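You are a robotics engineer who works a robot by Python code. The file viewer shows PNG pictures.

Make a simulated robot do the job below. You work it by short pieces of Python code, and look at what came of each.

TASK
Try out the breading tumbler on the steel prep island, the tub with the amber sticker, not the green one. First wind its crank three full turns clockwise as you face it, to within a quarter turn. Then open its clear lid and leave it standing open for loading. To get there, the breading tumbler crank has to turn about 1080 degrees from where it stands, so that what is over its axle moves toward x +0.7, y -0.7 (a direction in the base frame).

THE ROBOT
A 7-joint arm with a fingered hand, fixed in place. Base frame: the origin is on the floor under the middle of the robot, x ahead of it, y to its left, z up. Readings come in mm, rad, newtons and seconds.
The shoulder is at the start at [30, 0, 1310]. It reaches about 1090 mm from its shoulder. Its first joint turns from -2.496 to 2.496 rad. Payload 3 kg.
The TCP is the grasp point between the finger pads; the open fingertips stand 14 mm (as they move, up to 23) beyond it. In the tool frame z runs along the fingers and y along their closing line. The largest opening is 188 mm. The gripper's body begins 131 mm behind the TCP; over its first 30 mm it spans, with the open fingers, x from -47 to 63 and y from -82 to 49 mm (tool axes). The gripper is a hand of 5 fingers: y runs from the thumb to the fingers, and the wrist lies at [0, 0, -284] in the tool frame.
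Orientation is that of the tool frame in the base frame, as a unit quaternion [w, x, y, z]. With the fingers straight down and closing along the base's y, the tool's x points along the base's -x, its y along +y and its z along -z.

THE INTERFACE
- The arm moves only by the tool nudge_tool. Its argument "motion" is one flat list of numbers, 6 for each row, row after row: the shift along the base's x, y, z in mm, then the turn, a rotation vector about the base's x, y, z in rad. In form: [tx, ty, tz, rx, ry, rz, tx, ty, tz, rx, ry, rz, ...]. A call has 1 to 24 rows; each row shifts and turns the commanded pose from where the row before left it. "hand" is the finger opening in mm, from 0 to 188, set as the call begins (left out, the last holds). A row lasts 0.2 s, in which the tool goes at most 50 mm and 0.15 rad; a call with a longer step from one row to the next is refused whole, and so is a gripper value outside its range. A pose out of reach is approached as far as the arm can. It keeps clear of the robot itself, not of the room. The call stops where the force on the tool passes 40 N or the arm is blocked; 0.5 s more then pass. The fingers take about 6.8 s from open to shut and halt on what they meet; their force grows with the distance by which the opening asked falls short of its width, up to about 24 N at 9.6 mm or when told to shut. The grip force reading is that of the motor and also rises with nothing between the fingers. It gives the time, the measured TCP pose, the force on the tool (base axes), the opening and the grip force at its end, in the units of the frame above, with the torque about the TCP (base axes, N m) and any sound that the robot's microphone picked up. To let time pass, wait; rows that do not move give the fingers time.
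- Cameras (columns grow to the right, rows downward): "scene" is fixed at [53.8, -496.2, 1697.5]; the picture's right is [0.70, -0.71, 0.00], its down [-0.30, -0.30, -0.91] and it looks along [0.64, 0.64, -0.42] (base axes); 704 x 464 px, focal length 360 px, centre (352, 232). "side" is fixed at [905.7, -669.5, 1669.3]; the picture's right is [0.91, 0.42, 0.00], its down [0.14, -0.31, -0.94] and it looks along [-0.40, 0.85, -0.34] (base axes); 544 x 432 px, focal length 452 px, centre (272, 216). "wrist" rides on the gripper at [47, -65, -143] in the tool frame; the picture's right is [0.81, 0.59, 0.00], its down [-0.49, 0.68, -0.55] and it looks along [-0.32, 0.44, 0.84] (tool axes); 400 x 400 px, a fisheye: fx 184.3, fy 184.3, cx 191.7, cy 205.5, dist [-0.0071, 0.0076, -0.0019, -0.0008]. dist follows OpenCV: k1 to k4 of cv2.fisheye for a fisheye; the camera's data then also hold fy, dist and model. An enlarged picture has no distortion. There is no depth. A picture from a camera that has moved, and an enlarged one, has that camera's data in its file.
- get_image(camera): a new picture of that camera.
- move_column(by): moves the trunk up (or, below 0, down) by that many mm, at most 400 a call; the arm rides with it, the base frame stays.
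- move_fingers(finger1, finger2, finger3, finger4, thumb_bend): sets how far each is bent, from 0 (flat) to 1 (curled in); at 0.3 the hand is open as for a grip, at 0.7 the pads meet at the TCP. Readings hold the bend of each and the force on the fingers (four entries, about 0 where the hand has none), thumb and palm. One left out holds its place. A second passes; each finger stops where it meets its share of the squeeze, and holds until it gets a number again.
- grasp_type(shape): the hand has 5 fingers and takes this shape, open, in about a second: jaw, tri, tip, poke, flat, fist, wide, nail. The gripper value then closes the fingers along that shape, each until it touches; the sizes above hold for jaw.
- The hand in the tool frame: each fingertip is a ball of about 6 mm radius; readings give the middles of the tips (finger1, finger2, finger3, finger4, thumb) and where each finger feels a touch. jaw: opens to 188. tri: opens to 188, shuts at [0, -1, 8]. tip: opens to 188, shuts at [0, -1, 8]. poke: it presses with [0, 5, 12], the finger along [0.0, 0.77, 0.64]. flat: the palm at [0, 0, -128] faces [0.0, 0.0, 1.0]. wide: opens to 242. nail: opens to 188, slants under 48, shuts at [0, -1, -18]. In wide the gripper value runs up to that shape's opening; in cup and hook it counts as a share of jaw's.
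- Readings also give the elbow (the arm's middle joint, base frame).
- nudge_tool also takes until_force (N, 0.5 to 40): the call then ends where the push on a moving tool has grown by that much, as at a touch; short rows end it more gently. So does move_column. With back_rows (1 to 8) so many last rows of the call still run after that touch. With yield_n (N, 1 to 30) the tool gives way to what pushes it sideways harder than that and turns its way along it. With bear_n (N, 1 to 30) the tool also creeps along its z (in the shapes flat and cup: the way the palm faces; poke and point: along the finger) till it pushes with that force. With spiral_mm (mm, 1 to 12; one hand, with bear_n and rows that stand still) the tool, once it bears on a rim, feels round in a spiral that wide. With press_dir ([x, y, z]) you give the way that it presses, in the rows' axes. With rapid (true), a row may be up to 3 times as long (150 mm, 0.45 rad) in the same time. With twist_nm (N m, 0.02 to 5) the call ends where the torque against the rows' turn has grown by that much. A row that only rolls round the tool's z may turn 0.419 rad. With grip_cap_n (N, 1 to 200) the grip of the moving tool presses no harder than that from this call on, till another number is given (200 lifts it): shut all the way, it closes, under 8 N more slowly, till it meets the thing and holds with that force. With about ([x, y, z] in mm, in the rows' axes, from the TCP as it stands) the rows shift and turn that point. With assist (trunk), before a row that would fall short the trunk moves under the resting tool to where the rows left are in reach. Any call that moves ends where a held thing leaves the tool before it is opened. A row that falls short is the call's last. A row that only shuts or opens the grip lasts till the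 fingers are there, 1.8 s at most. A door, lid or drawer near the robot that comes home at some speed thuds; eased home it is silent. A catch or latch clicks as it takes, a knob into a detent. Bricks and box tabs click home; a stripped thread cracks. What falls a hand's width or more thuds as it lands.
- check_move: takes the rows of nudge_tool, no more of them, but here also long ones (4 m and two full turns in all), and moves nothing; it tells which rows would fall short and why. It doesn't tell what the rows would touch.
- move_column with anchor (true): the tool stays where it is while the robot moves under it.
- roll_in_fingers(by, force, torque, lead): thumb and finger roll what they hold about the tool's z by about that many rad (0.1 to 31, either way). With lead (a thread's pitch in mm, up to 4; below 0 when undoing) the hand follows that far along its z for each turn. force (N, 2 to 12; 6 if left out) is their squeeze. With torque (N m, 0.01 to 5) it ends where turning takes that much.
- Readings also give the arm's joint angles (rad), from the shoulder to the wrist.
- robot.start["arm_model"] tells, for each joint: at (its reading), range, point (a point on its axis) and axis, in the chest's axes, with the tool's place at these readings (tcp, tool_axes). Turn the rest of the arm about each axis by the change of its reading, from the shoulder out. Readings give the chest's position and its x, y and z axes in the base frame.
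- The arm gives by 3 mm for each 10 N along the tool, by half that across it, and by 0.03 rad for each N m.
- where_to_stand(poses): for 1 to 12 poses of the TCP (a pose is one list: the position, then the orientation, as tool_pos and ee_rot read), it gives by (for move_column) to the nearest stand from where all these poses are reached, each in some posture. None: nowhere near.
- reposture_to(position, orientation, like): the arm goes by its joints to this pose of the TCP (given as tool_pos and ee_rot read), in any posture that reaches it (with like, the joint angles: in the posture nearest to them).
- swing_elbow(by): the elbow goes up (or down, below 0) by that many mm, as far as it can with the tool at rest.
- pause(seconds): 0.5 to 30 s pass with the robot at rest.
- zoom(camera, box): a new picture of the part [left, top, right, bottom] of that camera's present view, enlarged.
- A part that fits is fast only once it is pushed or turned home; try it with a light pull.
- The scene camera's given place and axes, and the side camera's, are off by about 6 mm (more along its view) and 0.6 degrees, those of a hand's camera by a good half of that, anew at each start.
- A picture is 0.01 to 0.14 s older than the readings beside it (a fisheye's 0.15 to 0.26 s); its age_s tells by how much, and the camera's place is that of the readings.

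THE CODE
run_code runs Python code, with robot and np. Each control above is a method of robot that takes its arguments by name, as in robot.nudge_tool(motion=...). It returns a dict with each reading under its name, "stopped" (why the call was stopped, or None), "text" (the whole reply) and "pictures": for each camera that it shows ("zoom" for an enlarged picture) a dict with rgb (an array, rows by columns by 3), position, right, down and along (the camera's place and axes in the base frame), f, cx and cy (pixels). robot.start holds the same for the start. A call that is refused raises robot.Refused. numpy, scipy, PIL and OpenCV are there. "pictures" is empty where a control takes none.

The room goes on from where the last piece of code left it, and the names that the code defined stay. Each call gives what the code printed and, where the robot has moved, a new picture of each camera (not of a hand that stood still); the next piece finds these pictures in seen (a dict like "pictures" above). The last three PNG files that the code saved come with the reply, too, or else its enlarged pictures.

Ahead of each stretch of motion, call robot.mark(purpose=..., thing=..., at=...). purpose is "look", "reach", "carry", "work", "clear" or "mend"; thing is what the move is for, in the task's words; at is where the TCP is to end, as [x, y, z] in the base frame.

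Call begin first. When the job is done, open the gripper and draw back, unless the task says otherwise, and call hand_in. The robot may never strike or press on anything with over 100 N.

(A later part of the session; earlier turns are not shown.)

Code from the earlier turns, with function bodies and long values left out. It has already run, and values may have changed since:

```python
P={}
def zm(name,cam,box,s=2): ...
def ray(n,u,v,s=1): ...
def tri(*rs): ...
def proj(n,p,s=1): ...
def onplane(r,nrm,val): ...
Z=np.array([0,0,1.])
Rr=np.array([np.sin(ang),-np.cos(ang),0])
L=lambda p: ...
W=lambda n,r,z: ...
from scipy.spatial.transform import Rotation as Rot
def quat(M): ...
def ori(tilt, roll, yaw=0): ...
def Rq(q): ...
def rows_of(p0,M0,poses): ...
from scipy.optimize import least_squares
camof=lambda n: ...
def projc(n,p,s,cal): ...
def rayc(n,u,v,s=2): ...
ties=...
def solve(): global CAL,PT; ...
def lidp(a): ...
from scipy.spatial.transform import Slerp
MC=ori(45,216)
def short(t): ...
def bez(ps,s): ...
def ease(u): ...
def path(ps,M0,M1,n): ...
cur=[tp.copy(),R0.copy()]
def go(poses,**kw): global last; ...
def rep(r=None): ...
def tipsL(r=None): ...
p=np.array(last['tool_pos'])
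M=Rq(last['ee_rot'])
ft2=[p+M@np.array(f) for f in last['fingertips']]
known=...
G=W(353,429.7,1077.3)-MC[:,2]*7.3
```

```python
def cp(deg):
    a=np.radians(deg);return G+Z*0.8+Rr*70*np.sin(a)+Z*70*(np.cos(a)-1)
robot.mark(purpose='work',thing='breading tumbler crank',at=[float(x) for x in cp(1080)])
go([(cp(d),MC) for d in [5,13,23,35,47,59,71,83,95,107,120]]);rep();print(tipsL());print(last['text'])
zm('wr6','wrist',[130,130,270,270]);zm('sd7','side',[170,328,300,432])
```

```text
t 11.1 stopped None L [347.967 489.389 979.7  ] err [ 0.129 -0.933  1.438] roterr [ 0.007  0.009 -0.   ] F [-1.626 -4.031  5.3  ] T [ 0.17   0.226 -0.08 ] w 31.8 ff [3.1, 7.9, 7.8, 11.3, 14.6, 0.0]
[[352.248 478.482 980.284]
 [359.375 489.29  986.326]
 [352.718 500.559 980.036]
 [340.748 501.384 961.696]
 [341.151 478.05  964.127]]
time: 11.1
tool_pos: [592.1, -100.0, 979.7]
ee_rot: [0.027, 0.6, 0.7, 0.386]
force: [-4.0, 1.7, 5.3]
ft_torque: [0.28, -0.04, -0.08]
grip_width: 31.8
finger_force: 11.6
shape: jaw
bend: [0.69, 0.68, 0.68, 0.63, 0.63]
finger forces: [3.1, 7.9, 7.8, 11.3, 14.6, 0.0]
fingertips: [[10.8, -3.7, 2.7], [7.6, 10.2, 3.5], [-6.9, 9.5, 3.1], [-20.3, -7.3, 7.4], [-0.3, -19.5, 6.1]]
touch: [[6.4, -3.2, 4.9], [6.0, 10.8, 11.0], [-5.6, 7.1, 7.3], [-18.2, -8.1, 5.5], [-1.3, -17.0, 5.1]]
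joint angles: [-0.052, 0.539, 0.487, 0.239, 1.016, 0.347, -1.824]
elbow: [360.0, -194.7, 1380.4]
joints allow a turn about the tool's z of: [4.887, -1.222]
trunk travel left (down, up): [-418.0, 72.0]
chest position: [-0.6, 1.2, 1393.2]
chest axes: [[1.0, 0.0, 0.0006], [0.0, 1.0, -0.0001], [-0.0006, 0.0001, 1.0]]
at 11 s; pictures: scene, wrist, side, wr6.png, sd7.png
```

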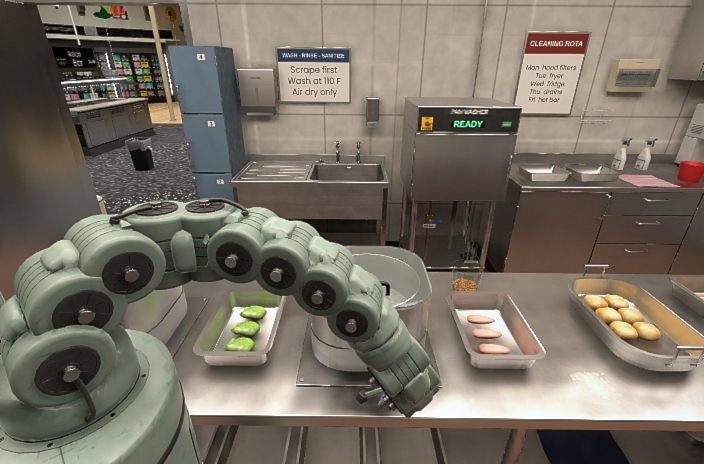

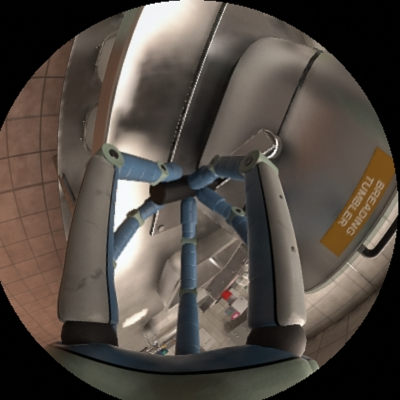

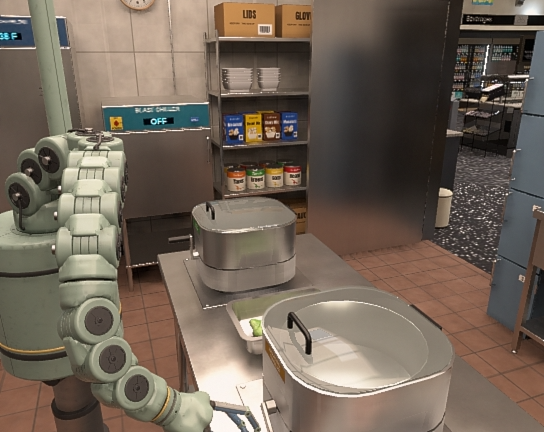

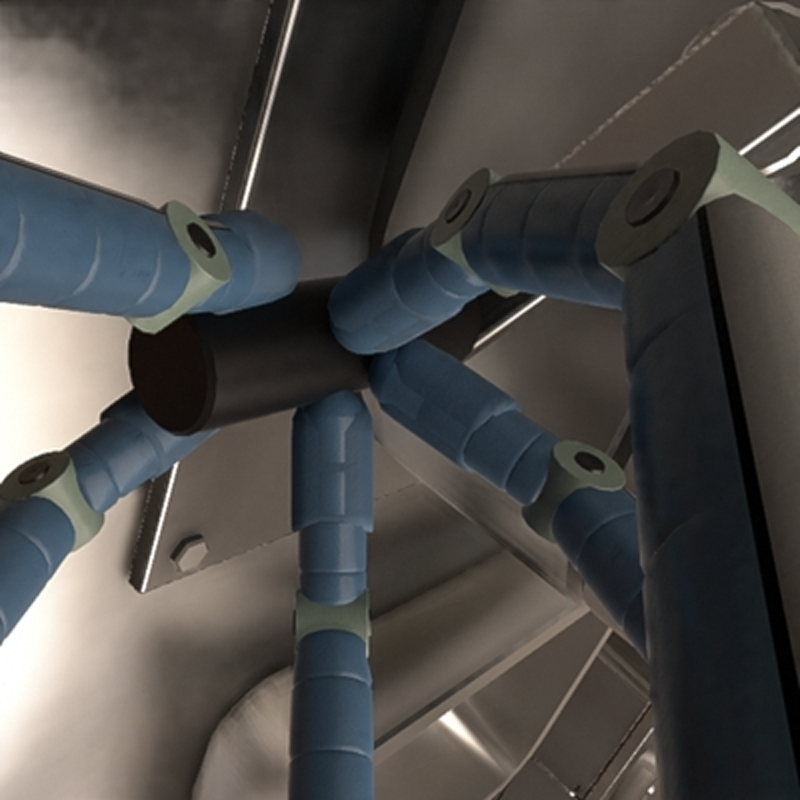

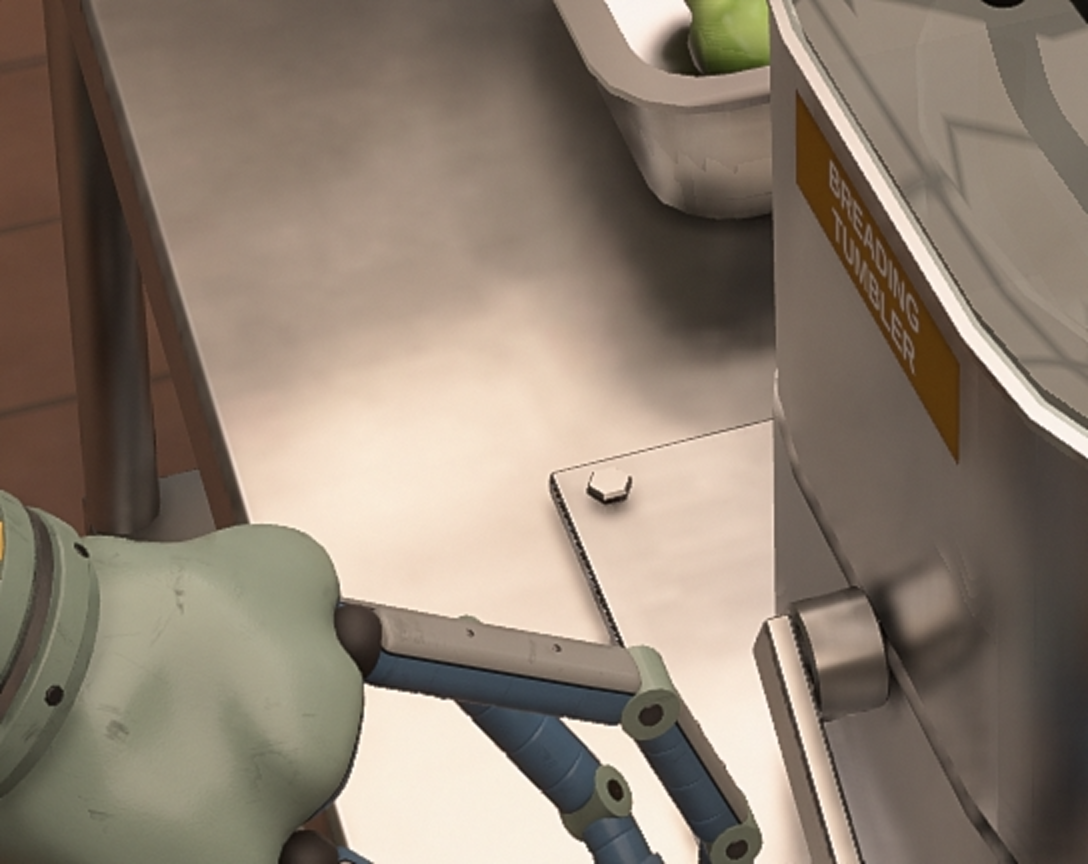

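```python
def cp(deg):
    a=np.radians(deg);return G+Z*(1.3-70)+Rr*69.5*np.sin(a)+Z*69.5*np.cos(a)
go([(cp(d),MC) for d in np.linspace(120,360,19)[1:]]);rep();print(tipsL());print(last['text'])
zm('wr6','wrist',[130,130,270,270]);zm('sd7','side',[170,320,300,424])
```

```text
t 14.2 stopped stopped in row 14: the held thing left the tool; the commanded pose is now the measured one L [ 348.674  371.726 1051.1  ] err [0. 0. 0.] roterr [0. 0. 0.] F [-0.354  0.071  0.4  ] T [-0.007  0.021 -0.04 ] w 28.2 ff [0.1, 0.1, 0.1, 0.0, 0.0, 0.1]
[[ 358.057  353.791 1049.762]
 [ 367.183  371.597 1059.775]
 [ 357.38   390.174 1050.402]
 [ 342.363  383.075 1035.855]
 [ 341.808  359.877 1034.48 ]]
time: 14.2
tool_pos: [509.4, -16.3, 1051.1]
ee_rot: [0.032, 0.6, 0.703, 0.38]
force: [-0.2, -0.3, 0.4]
ft_torque: [0.01, -0.02, -0.04]
grip_width: 28.2
finger_force: 0.0
shape: jaw
bend: [0.65, 0.65, 0.64, 0.65, 0.64]
finger forces: [0.1, 0.1, 0.1, 0.0, 0.0, 0.1]
fingertips: [[17.9, -5.9, 7.5], [11.4, 15.5, 6.9], [-11.6, 15.4, 6.7], [-18.1, -5.7, 6.4], [-0.1, -20.4, 6.9]]
joint angles: [0.276, 0.368, 0.478, 0.49, 1.119, 0.133, -2.419]
elbow: [283.9, -230.1, 1463.4]
joints allow a turn about the tool's z of: [5.585, -0.873]
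trunk travel left (down, up): [-418.0, 72.0]
chest position: [-0.2, -0.7, 1395.7]
chest axes: [[1.0, 0.0, 0.0001], [0.0, 1.0, 0.0], [-0.0001, 0.0, 1.0]]
stopped in row 14: the held thing left the tool; the commanded pose is now the measured one
at 14 s; pictures: scene, wrist, side, wr6.png, sd7.png
```

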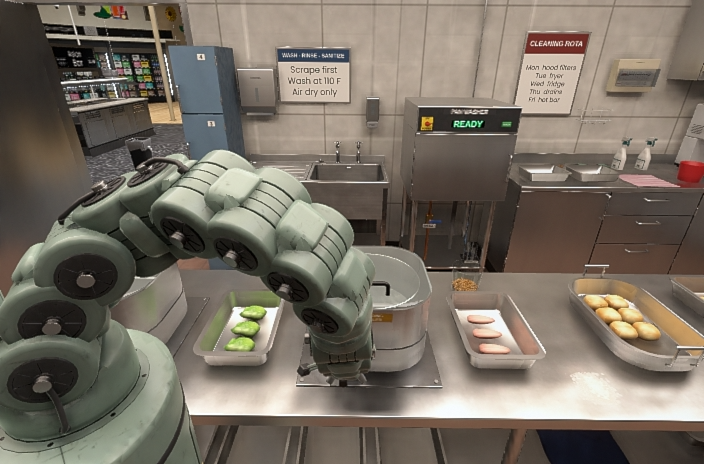

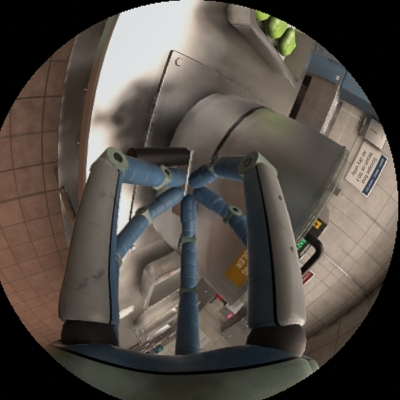

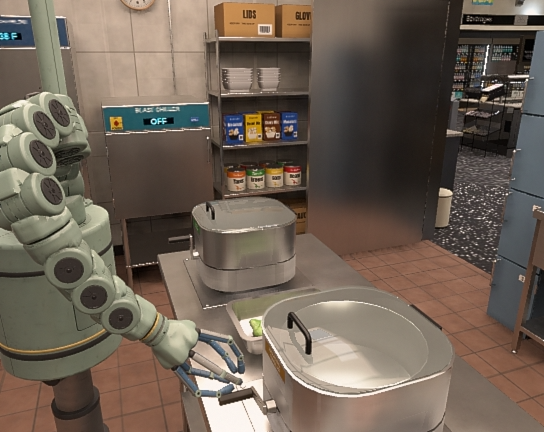

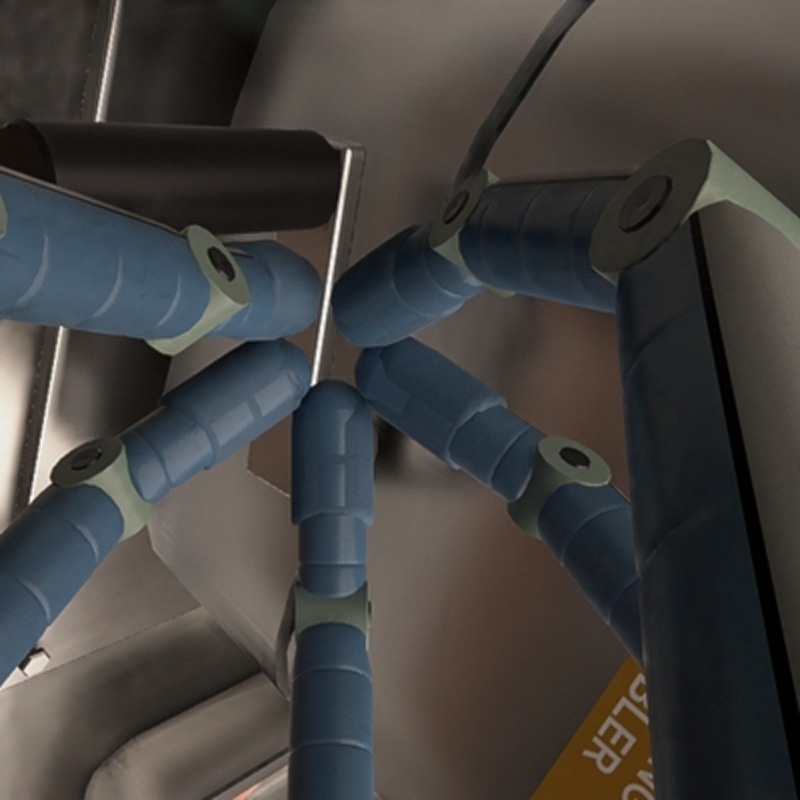

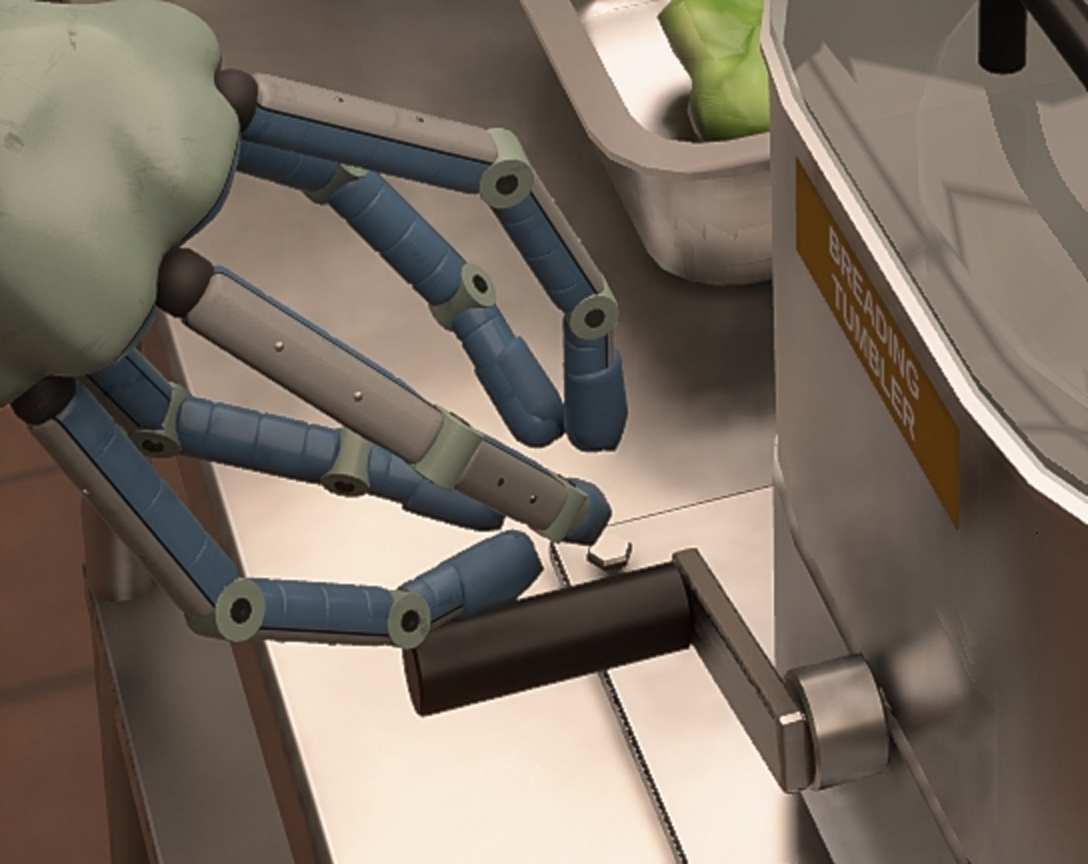

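```python
ties['plateL'].append(('sd7',(553,540.5),2))
import io,contextlib
with contextlib.redirect_stdout(io.StringIO()): solve()
print(L(PT['plateL']),L(PT['tip']),L(PT['abL']),L(PT['atL']))
AX=np.array([430.1,1005.6])
def gp(n,deg,rad=70):
    a=np.radians(deg);return W(n,AX[0]+rad*np.sin(a),AX[1]+rad*np.cos(a))
for d in (255,260,265,270,275):print(d,projc('sd7',gp(320.7,d),2,CAL),projc('wr6',gp(320.7,d),2,CAL),projc('wr6',gp(392,d),2,CAL))
MC=ori(39,216)
def cp(deg):return gp(353,deg)-Z*1.8-MC[:,2]*6
print(short(robot.check_move(motion=rows_of(cur[0],cur[1],[(cp(d),MC) for d in np.linspace(265,1080,24)]))['text']))
```

```text
[391.77  232.664 909.033] [ 320.664  429.984 1075.487] [392.78  421.277 996.507] [ 392.879  421.059 1084.747]
255 [412.914 684.706] [  3.461 147.667] [288.115 153.644]
260 [410.665 662.122] [ 21.2   154.788] [306.313 159.181]
265 [408.896 640.593] [ 39.563 165.337] [324.695 167.27 ]
270 [407.621 620.254] [ 58.363 179.395] [343.064 177.937]
275 [406.85  601.237] [ 77.382 196.987] [361.207 191.175]
every row is in reach
at 14 s; pictures: scene, wrist, side
```

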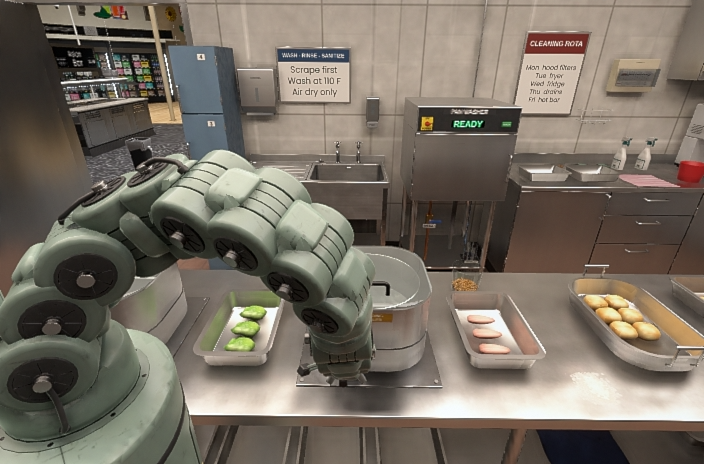

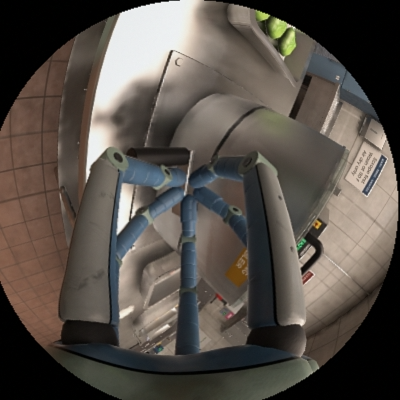

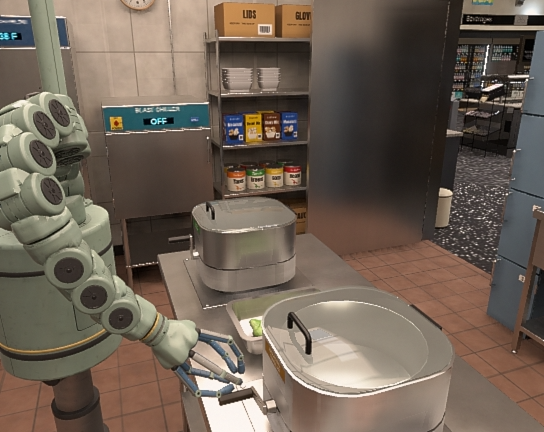

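```python
zm('wr7','wrist',[115,130,215,230]);zm('sd8','side',[208,370,283,430])
for d in (258,260,262):print(d,projc('sd8',gp(320.7,d),2,CAL),projc('wr7',gp(320.7,d),2,CAL),projc('wr7',gp(392,d),2,CAL))
print(P['wr7']['position'],P['wr6']['position'],P['wr7']['along'],P['wr6']['along'])
```

```text
258 [162.772 442.698] [151.658 212.334] [554.024 219.574]
260 [161.311 427.246] [161.795 216.927] [564.347 223.13 ]
262 [159.984 412.087] [172.074 222.296] [574.713 227.262]
[ 370.4  -46.9 1137.4] [ 370.4  -46.9 1137.4] [ 0.871  0.134 -0.473] [ 0.871  0.134 -0.473]
at 14 s; pictures: wr7.png, sd8.png
```

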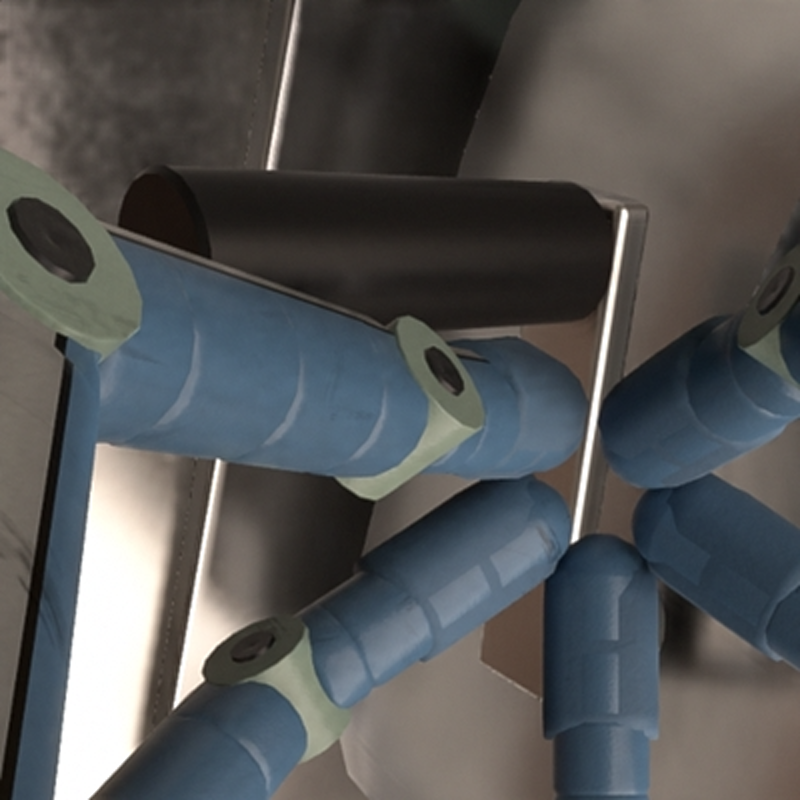

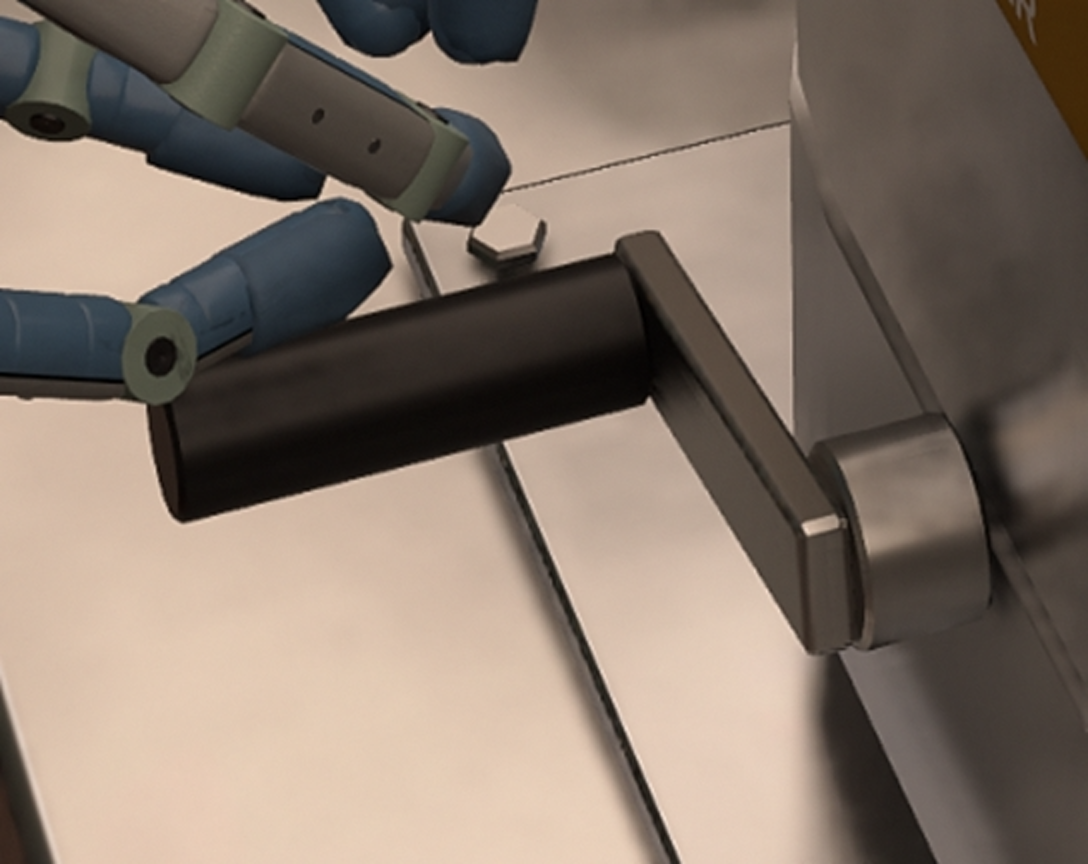

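```python
for nm,a,b in [('end',(166,241),(167,446)),('base',(580,250),(632,328)),('outer top',(623,208),(614,243)),('inner bottom',(481,661),(808,652))]:
    p_,e=tri(rayc('wr7',*a),rayc('sd8',*b));l=L(p_);print(nm,l,e,np.hypot(*(l[1:]-AX)),np.degrees(np.arctan2(*(l[1:]-AX)))%360)
p=np.array(last['tool_pos']);M=Rq(last['ee_rot'])
for f in last['fingertips']:print(projc('wr7',p+M@np.array(f),2,CAL),projc('sd7',p+M@np.array(f),2,CAL))
zm('wr8','wrist',[140,30,240,130]);print(projc('wr8',PT['plateL'],2,CAL))
zm('wr9','wrist',[190,215,290,315]);print([projc('wr9',PT[k],2,CAL) for k in ('stBR','stTR','stBL')])
```

```text
end [321.194 364.451 993.184] [0.575 0.575] 66.81320449830511 259.2904292452619
base [392.482 365.107 995.269] [2.153 2.153] 65.80859476855609 260.9684024126998
outer top [ 392.626  354.924 1001.897] [1.507 1.507] 75.26673665145663 267.17971591132294
inner bottom [ 391.928  444.829 1004.232] [1.048 1.048] 14.79212458332129 95.30811978417337
[686.717 360.705] [539.134 425.276]
[739.088 515.879] [592.967 427.776]
[596.652 604.344] [576.862 516.048]
[459.261 519.636] [511.341 560.698]
[496.098 353.977] [484.906 505.588]
[304.376 263.806]
[array([217.658, 357.538]), array([315.527, 452.558]), array([473.488, -36.461])]
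at 14 s; pictures: wr8.png, wr9.png
```

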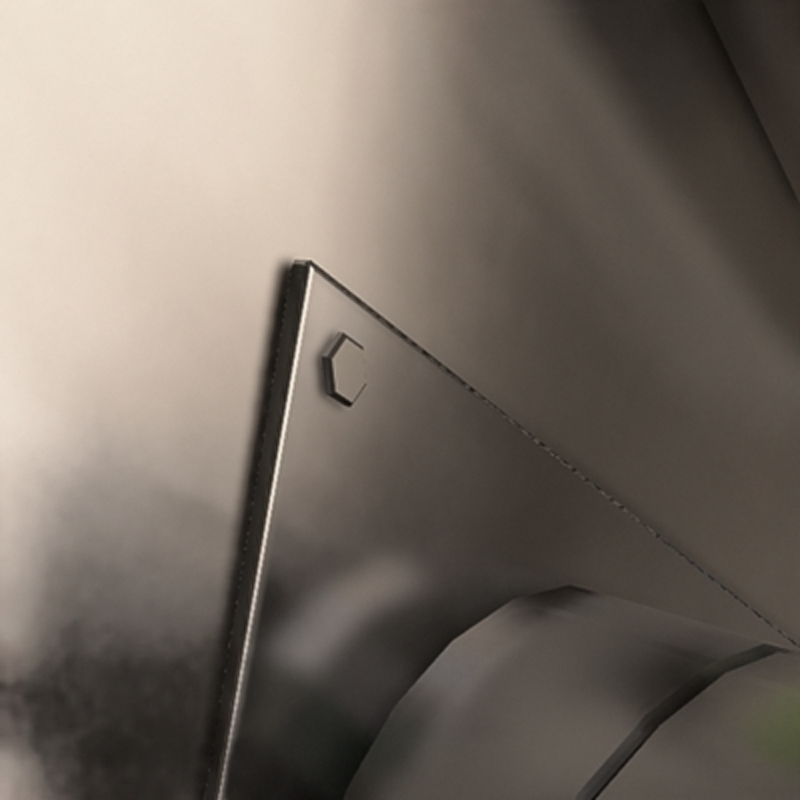

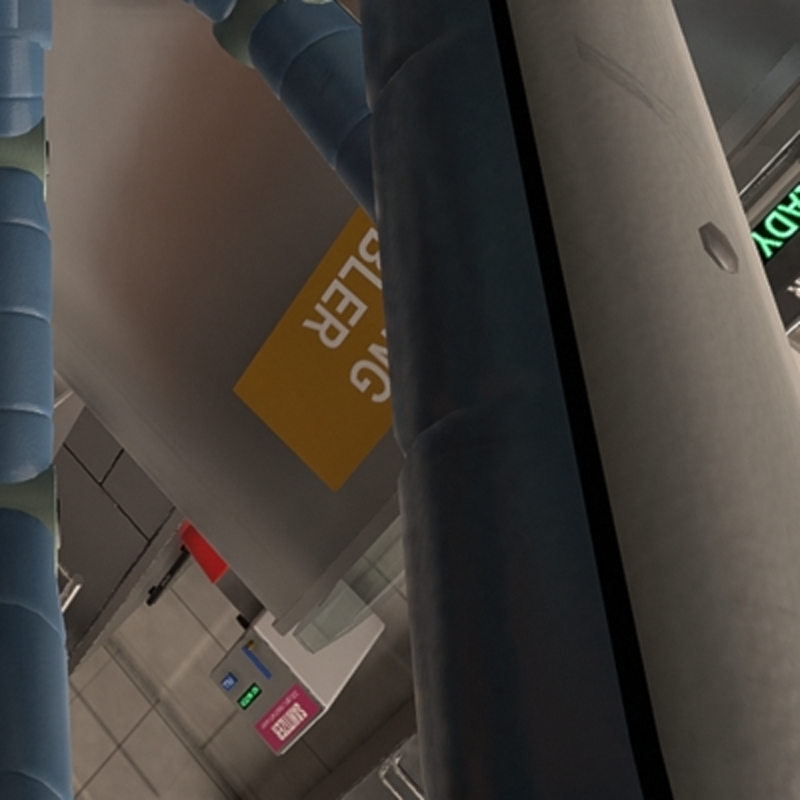

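```python
ties['plateL'].append(('wr8',(311,262),2));ties['stBR'].append(('wr9',(233,389),2));ties['stTR'].append(('wr9',(336,492),2))
ties['stBR'].append(('wr3',(514,399),2)) if False else None
ties['end2']=[('wr7',(166,241),2),('sd8',(167,446),2)]
ties['ot2']=[('wr7',(623,208),2),('sd8',(614,243),2)]
ties['ib2']=[('wr7',(481,661),2),('sd8',(808,652),2)]
for n in ('wr3','wr7','wr8','wr9'):print(n,{a:b for a,b in P[n].items() if a!='rgb'})
view={'wr1':0,'wr2':0,'wr3':1,'wr4':1,'wr5':1,'wr7':2,'wr8':2,'wr9':2}
def solve2(fs=0.005):
    names=list(ties);nx=18+18+3
    x0=np.concatenate([np.zeros(nx)]+[tri(*[ray(n,*uv,s) for n,uv,s in ties[k]])[0] for k in names])
    sig=np.array([[4,4,8]+[.007]*3]*2+[[2.5,2.5,5]+[.004]*3]);sv=np.array([.5]*3+[.003]*3)
    def pj(n,p,s,x,pv=True):
        cal=x[:18].reshape(3,6)*sig
        if n in view and pv:
            cal=cal.copy();cal[2]+=x[18+6*view[n]:24+6*view[n]]*sv
        c=P[n];c0=(np.array([c['cx'],c['cy']])+.5)*s-.5
        return c0+(projc(n,p,s,cal)-c0)*(1+fs*x[36+camof(n)])
    def res(x):
        o=list(x[:nx])
        for p,n,uv,s in known:o+=list((pj(n,p,s,x,False)-uv)/(8 if n[:2]=='wr' else 5))
        for i,k in enumerate(names):
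            for n,uv,s in ties[k]:o+=list((pj(n,x[nx+3*i:nx+3+3*i],s,x)-uv)/(1.2*s))
        return np.array(o)
    S=least_squares(res,x0,loss='soft_l1')
    print(S.x[:18].reshape(3,6)*sig,S.x[18:39],2*S.cost,len(S.fun)-len(x0))
    out={}
    for i,k in enumerate(names):
        p=S.x[nx+3*i:nx+3+3*i];out[k]=p;print(k,L(p).round(1),[(n,tuple((pj(n,p,s,S.x)-uv).round().astype(int).tolist())) for n,uv,s in ties[k]])
    return out,S.x[:18].reshape(3,6)*sig
PT2,CAL2=solve2()
```

```text
wr3 {'position': array([ 371.3, -129.6, 1197.1]), 'right': array([0.256, 0.696, 0.671]), 'down': array([ 0.425, -0.705,  0.568]), 'along': array([ 0.868,  0.14 , -0.476]), 'f': 334.2, 'cx': 177.6, 'cy': 214.6, 'age_s': 0.226}
wr7 {'position': array([ 370.4,  -46.9, 1137.4]), 'right': array([0.257, 0.697, 0.67 ]), 'down': array([ 0.419, -0.705,  0.572]), 'along': array([ 0.871,  0.134, -0.473]), 'f': 659.5, 'cx': 311.0, 'cy': 306.1, 'age_s': 0.222}
wr8 {'position': array([ 370.4,  -46.9, 1137.4]), 'right': array([0.257, 0.697, 0.67 ]), 'down': array([ 0.419, -0.705,  0.572]), 'along': array([ 0.871,  0.134, -0.473]), 'f': 383.8, 'cx': 205.8, 'cy': 566.8, 'age_s': 0.222}
wr9 {'position': array([ 370.4,  -46.9, 1137.4]), 'right': array([0.257, 0.697, 0.67 ]), 'down': array([ 0.419, -0.705,  0.572]), 'along': array([ 0.871,  0.134, -0.473]), 'f': 559.9, 'cx': 10.3, 'cy': -29.1, 'age_s': 0.222}
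[[-5.947 -2.816  0.383  0.002  0.006  0.012]
 [-3.14  -2.099 -2.557 -0.004 -0.003 -0.003]
 [ 1.893  2.08   6.441 -0.008 -0.    -0.   ]] [ 0.06   0.102 -0.017  0.507  0.086 -0.998  0.662  1.653 -1.515 -0.158 -1.445  0.306 -0.897 -1.189  2.896 -1.836  1.786  0.33  -0.46   0.044  0.158] 64.04601638504842 99
tip [ 320.5  430.3 1076.7] [('sc2', (-1, -1)), ('sd2', (0, 1)), ('wr2', (2, -1)), ('wr3', (-1, 2))]
armtop [ 395.6  430.8 1086. ] [('sc2', (-1, 1)), ('sd2', (0, 1)), ('wr2', (0, 1)), ('wr3', (2, 3))]
footL [ 469.1  386.1 1150.8] [('sc3', (1, 2)), ('sd4', (1, -2)), ('wr2', (0, -1))]
footR [ 468.9  475.6 1151. ] [('sc3', (1, 2)), ('sd4', (0, -1)), ('wr2', (0, 1))]
stBR [ 418.3  485.5 1103.6] [('sc2', (1, -2)), ('sd2', (-1, 1)), ('wr2', (-1, -1)), ('wr9', (1, -1))]
stTR [ 418.4  485.5 1130.7] [('sc2', (2, -1)), ('sd2', (-1, -1)), ('wr2', (-1, -1)), ('wr9', (0, -3))]
stTL [ 418.8  375.8 1130.4] [('sc2', (-1, -1)), ('sd4', (0, 1)), ('wr2', (0, 0))]
stBL [ 419.   376.2 1102.7] [('sc2', (0, -1)), ('sd4', (0, 1)), ('wr2', (1, 0))]
plateL [391.4 233.5 910.1] [('sc6', (1, 0)), ('wr1', (0, 1)), ('wr4', (-2, -5)), ('sd7', (-1, 1)), ('wr8', (3, 1))]
plateR [387.4 627.5 914.2] [('sc6', (0, 0)), ('wr1', (0, 0))]
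hL [ 769.7  383.4 1141.2] [('sc3', (0, -1)), ('sd3', (0, 0)), ('wr1', (0, 0))]
hR [ 770.1  480.2 1140.9] [('sc3', (0, -1)), ('sd3', (0, 0)), ('wr1', (0, 0))]
abL [392.4 421.7 998.1] [('wr5', (-2, 0)), ('sd2', (1, -2)), ('sc2', (0, 1))]
abR [392.6 439.5 998. ] [('wr5', (1, 0)), ('sd2', (0, 0))]
atL [ 392.5  421.3 1085.7] [('wr5', (2, 0)), ('sd2', (0, 1)), ('sc2', (1, 1))]
atR [ 392.7  439.7 1085.8] [('wr5', (0, 1)), ('sd2', (0, 1)), ('sc2', (-3, 0))]
end2 [321.  363.9 993.3] [('wr7', (-1, 0)), ('sd8', (1, -1))]
ot2 [ 391.8  354.4 1001. ] [('wr7', (-2, 0)), ('sd8', (1, -1))]
ib2 [ 391.6  442.8 1002.5] [('wr7', (0, 0)), ('sd8', (0, 0))]
at 14 s; pictures: none, as the robot has not moved
```

```python
CAL=CAL2;PT=PT2
AX=np.array([430.8,1007.0])
def cp(deg):return gp(353,deg,68.8)-Z*1.8-MC[:,2]*6
A0=259.5
robot.mark(purpose='mend',thing='breading tumbler crank',at=[float(x) for x in cp(A0)])
p0,M0=cur[0].copy(),cur[1].copy();sl=Slerp([0,1],Rot.from_matrix([M0,MC]))
go([(bez([p0,cp(A0)+Z*40,cp(A0)],s),sl(s).as_matrix()) for s in (.05,.13,.23,.35,.48,.62,.76,.88,.96,1)],hand=56);rep();print(tipsL())
zm('wr6','wrist',[130,130,270,270]);zm('sd7','side',[170,328,300,432])
```

```text
t 16.5 stopped None L [347.755 363.311 997.7  ] err [-0.582  0.159  1.262] roterr [ 0.001 -0.003  0.   ] F [ 0.424 -0.283  0.3  ] T [ 0.014 -0.    -0.02 ] w 56.3 ff [0.0, 0.1, 0.0, 0.1, 0.0, 0.0]
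[[ 359.829  331.29  1001.489]
 [ 375.297  362.613 1019.623]
 [ 359.696  395.922 1001.057]
 [ 335.741  383.937  972.159]
 [ 336.722  343.476  970.899]]
at 17 s; pictures: scene, wrist, side, wr6.png, sd7.png
```

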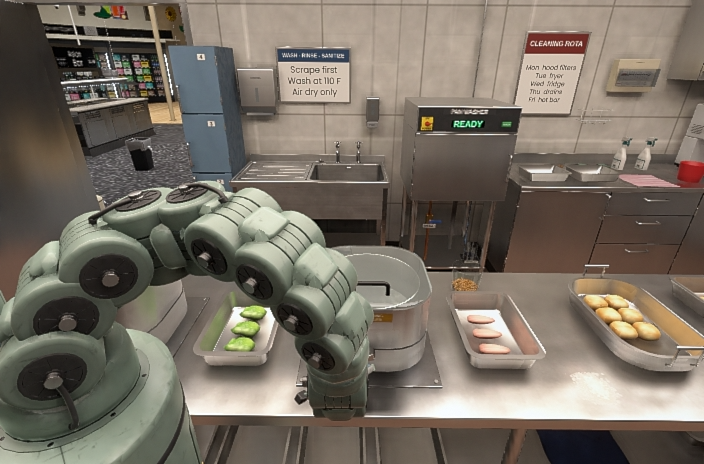

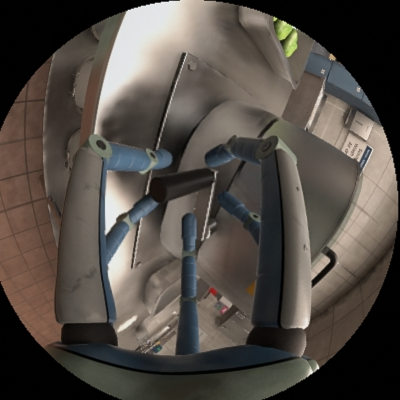

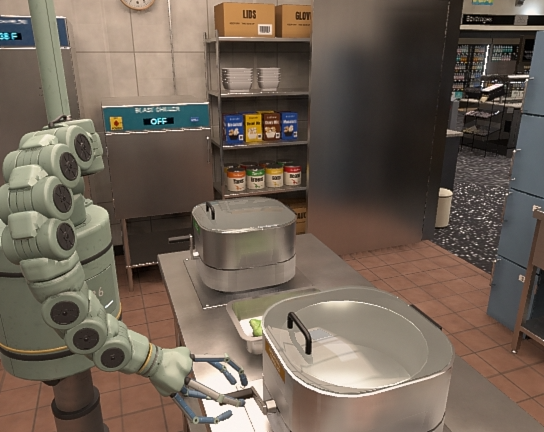

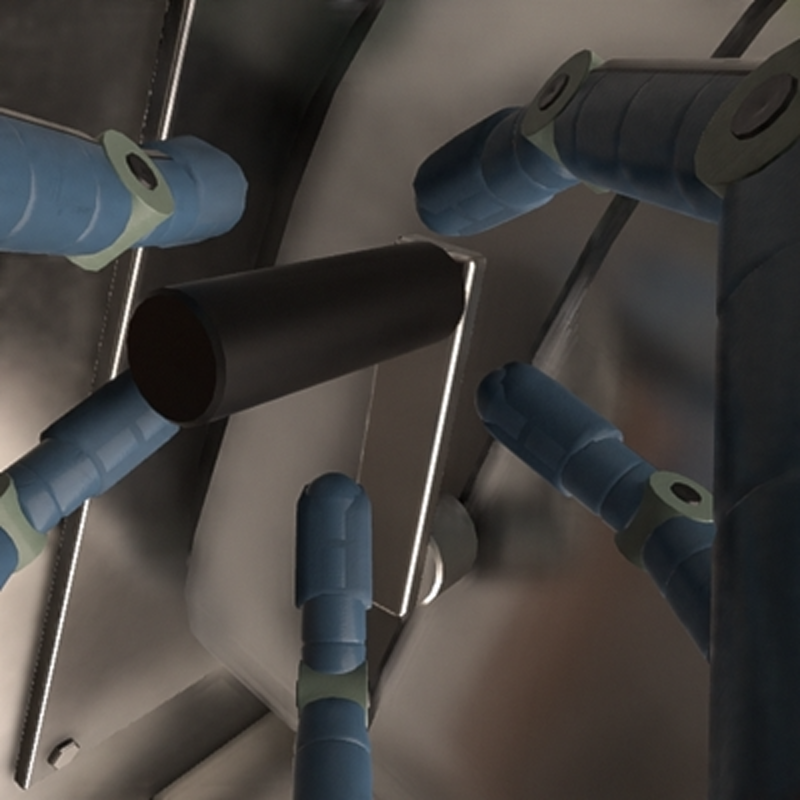

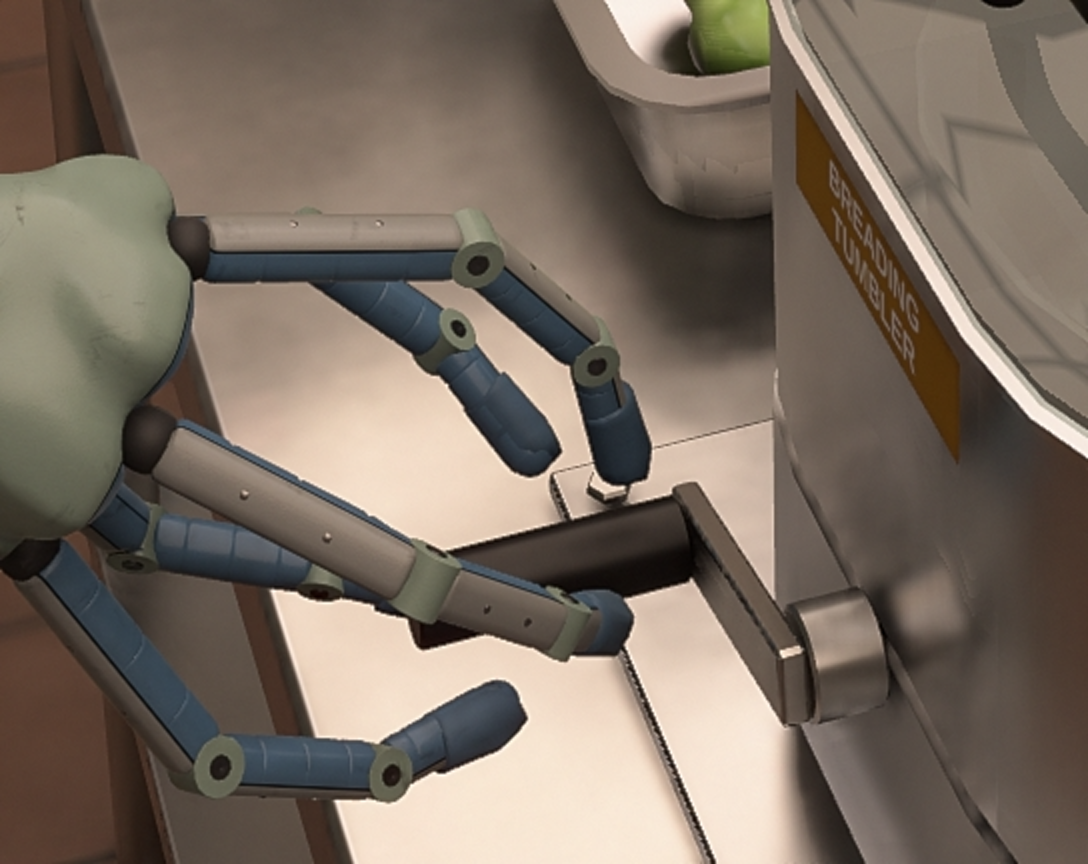

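```python
last=robot.move_fingers(finger1=0.685,finger2=0.665,finger3=0.685,finger4=0.69,thumb_bend=0.69);rep();print(tipsL());print(last['text'])
zm('wr6','wrist',[130,130,270,270]);zm('sd7','side',[170,328,300,432])
```

```text
t 17.8 stopped None L [347.048 361.049 997.7  ] err [-1.289 -2.103  1.262] roterr [ 0.005 -0.005  0.002] F [-2.687 -5.091  0.2  ] T [ 0.     0.141 -0.09 ] w 3.6 ff [5.8, 5.3, 5.5, 5.3, 16.2, 0.0]
[[ 357.579  347.76   995.663]
 [ 365.638  360.131 1006.999]
 [ 356.707  374.956  995.192]
 [ 345.804  372.202  980.627]
 [ 346.865  351.275  982.39 ]]
time: 17.8
tool_pos: [500.7, -9.9, 997.7]
ee_rot: [0.031, 0.587, 0.687, 0.427]
force: [-5.5, 1.7, 0.2]
mean force: [-2.34, 0.69, -0.2]
ft_torque: [0.1, -0.1, -0.09]
grip_width: 3.6
finger_force: 18.5
shape: fingers
bend: [0.66, 0.65, 0.66, 0.65, 0.68]
finger forces: [5.8, 5.3, 5.5, 5.3, 16.2, 0.0]
fingertips: [[13.7, -3.7, 9.5], [11.9, 14.8, 8.5], [-8.8, 11.6, 9.0], [-17.3, -4.7, 9.8], [0.8, -15.4, 9.6]]
touch: [[10.3, -3.2, 9.2], [9.9, 12.9, 14.1], [-5.7, 10.2, 10.2], [-12.6, -6.5, 9.5], [-1.1, -16.1, 3.5]]
joint angles: [0.154, 0.459, 0.546, 0.435, 1.112, 0.232, -2.496]
elbow: [287.1, -226.8, 1393.7]
trunk travel left (down, up): [-418.0, 72.0]
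chest position: [-0.4, -0.5, 1395.6]
chest axes: [[1.0, 0.0, 0.0003], [0.0, 1.0, -0.0001], [-0.0003, 0.0001, 1.0]]
at 18 s; pictures: scene, wrist, side, wr6.png, sd7.png
```

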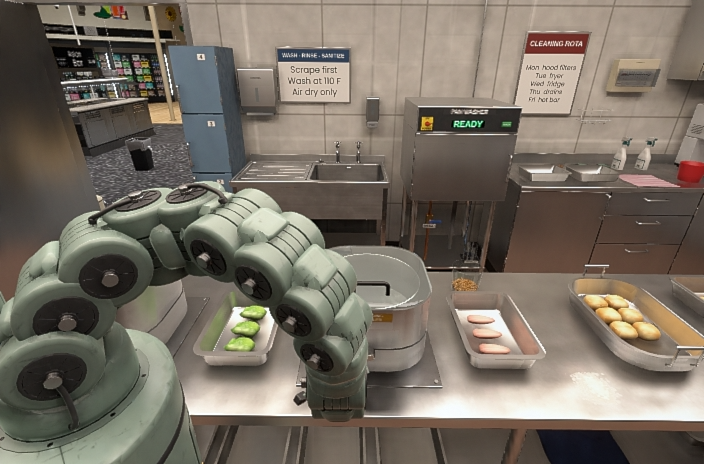

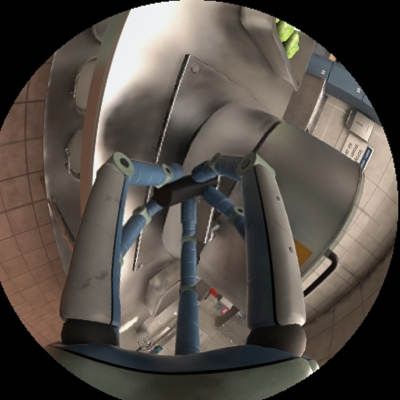

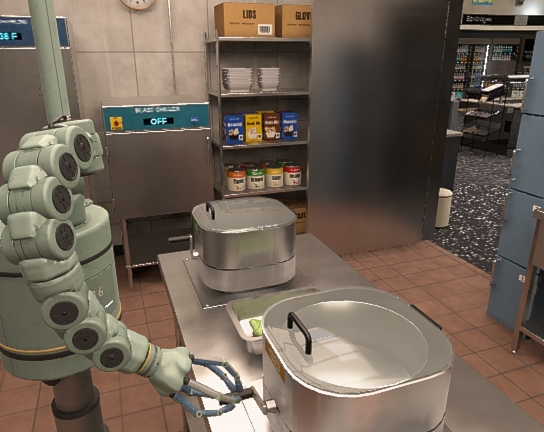

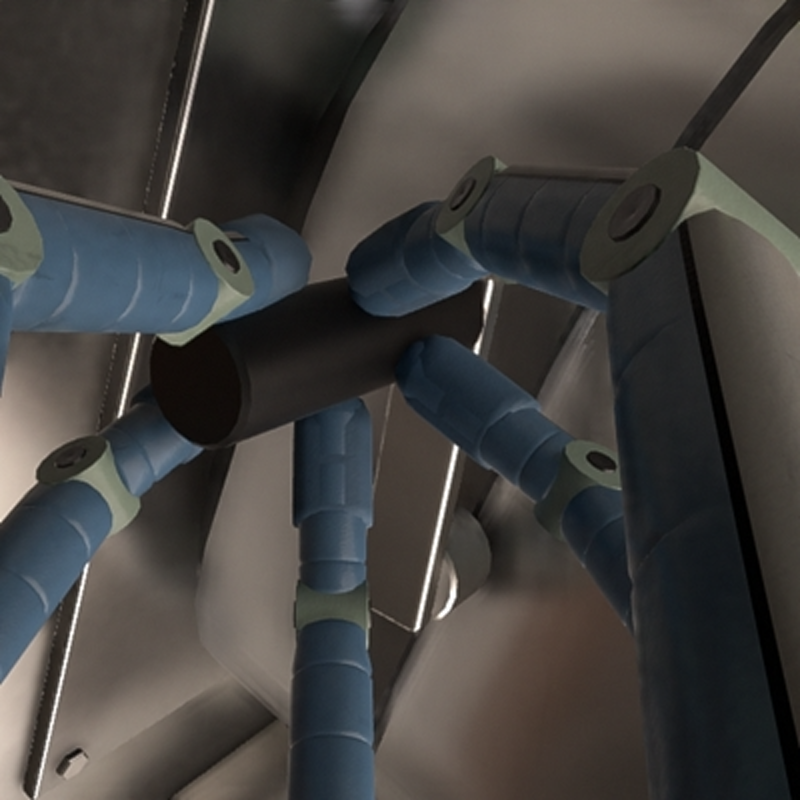

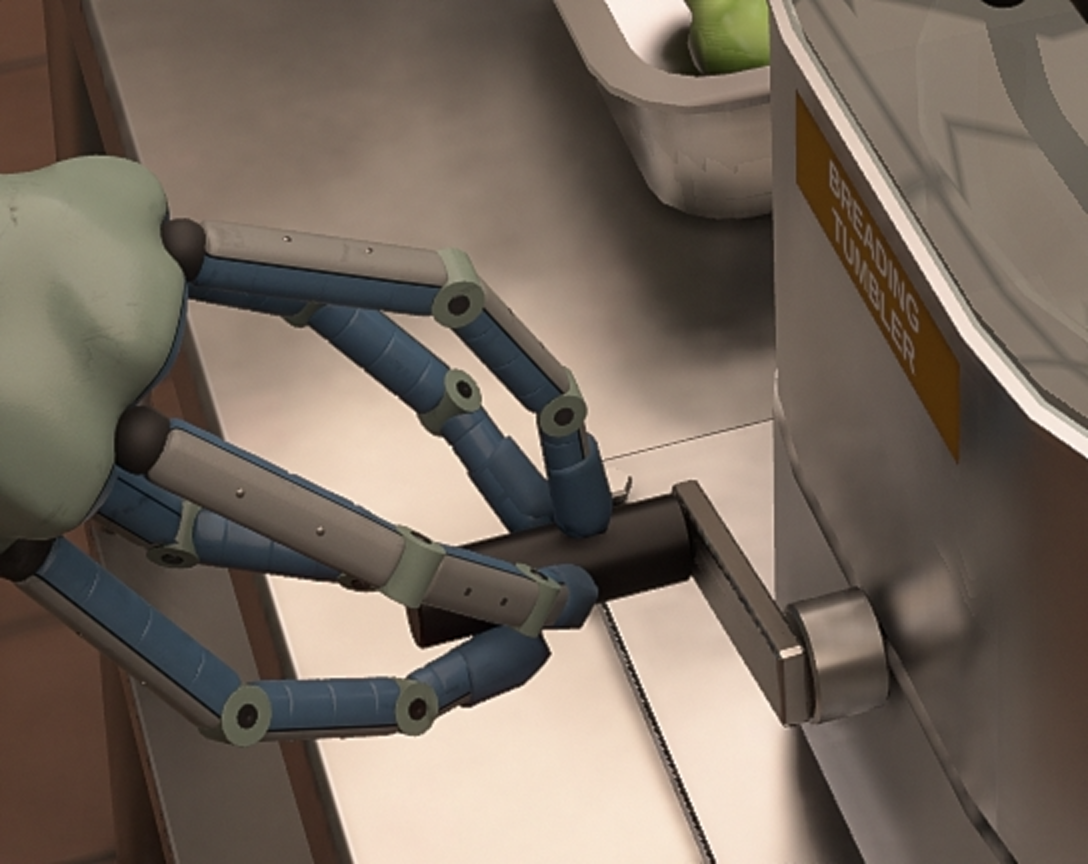

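```python
robot.mark(purpose='work',thing='breading tumbler crank',at=[float(x) for x in cp(1080)])
go([(cp(d),MC) for d in np.linspace(A0,400,15)[1:]]);rep();print(tipsL());print(last['text'])
zm('wr6','wrist',[130,130,270,270]);zm('sd7','side',[170,328,300,432])
```

```text
t 21.1 stopped None L [ 347.402  473.125 1062.7  ] err [-0.936 -1.899  1.02 ] roterr [0.007 0.01  0.   ] F [ 1.556 -4.667 -6.   ] T [-0.283  0.014 -0.31 ] w 2.7 ff [6.6, 7.0, 3.0, 3.4, 11.5, 0.0]
[[ 358.04   456.672 1060.459]
 [ 373.184  473.846 1076.363]
 [ 357.197  486.942 1060.466]
 [ 348.378  479.529 1048.118]
 [ 347.325  465.47  1049.949]]
time: 21.1
tool_pos: [580.2, -88.9, 1062.7]
ee_rot: [0.031, 0.586, 0.684, 0.434]
force: [-2.2, 4.4, -6.0]
ft_torque: [-0.19, -0.21, -0.31]
grip_width: 2.7
finger_force: 15.3
shape: fingers
bend: [0.65, 0.6, 0.66, 0.67, 0.68]
finger forces: [6.6, 7.0, 3.0, 3.4, 11.5, 0.0]
fingertips: [[16.1, -5.8, 9.8], [15.2, 22.0, 11.7], [-8.6, 11.7, 9.0], [-11.6, -4.9, 9.8], [0.2, -12.6, 7.9]]
touch: [[13.4, -3.7, 10.4], [15.6, 20.0, 16.2], [-5.4, 9.3, 8.6], [-7.1, -3.0, 8.1], [2.3, -11.7, 4.6]]
joint angles: [0.353, 0.435, 0.309, 0.36, 1.056, 0.291, -2.012]
elbow: [330.1, -245.4, 1449.0]
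joints allow a turn about the tool's z of: [5.061, -1.222]
trunk travel left (down, up): [-418.0, 72.0]
chest position: [-0.1, -0.4, 1395.6]
chest axes: [[1.0, 0.0, 0.0], [0.0, 1.0, -0.0002], [0.0, 0.0002, 1.0]]
at 21 s; pictures: scene, wrist, side, wr6.png, sd7.png
```

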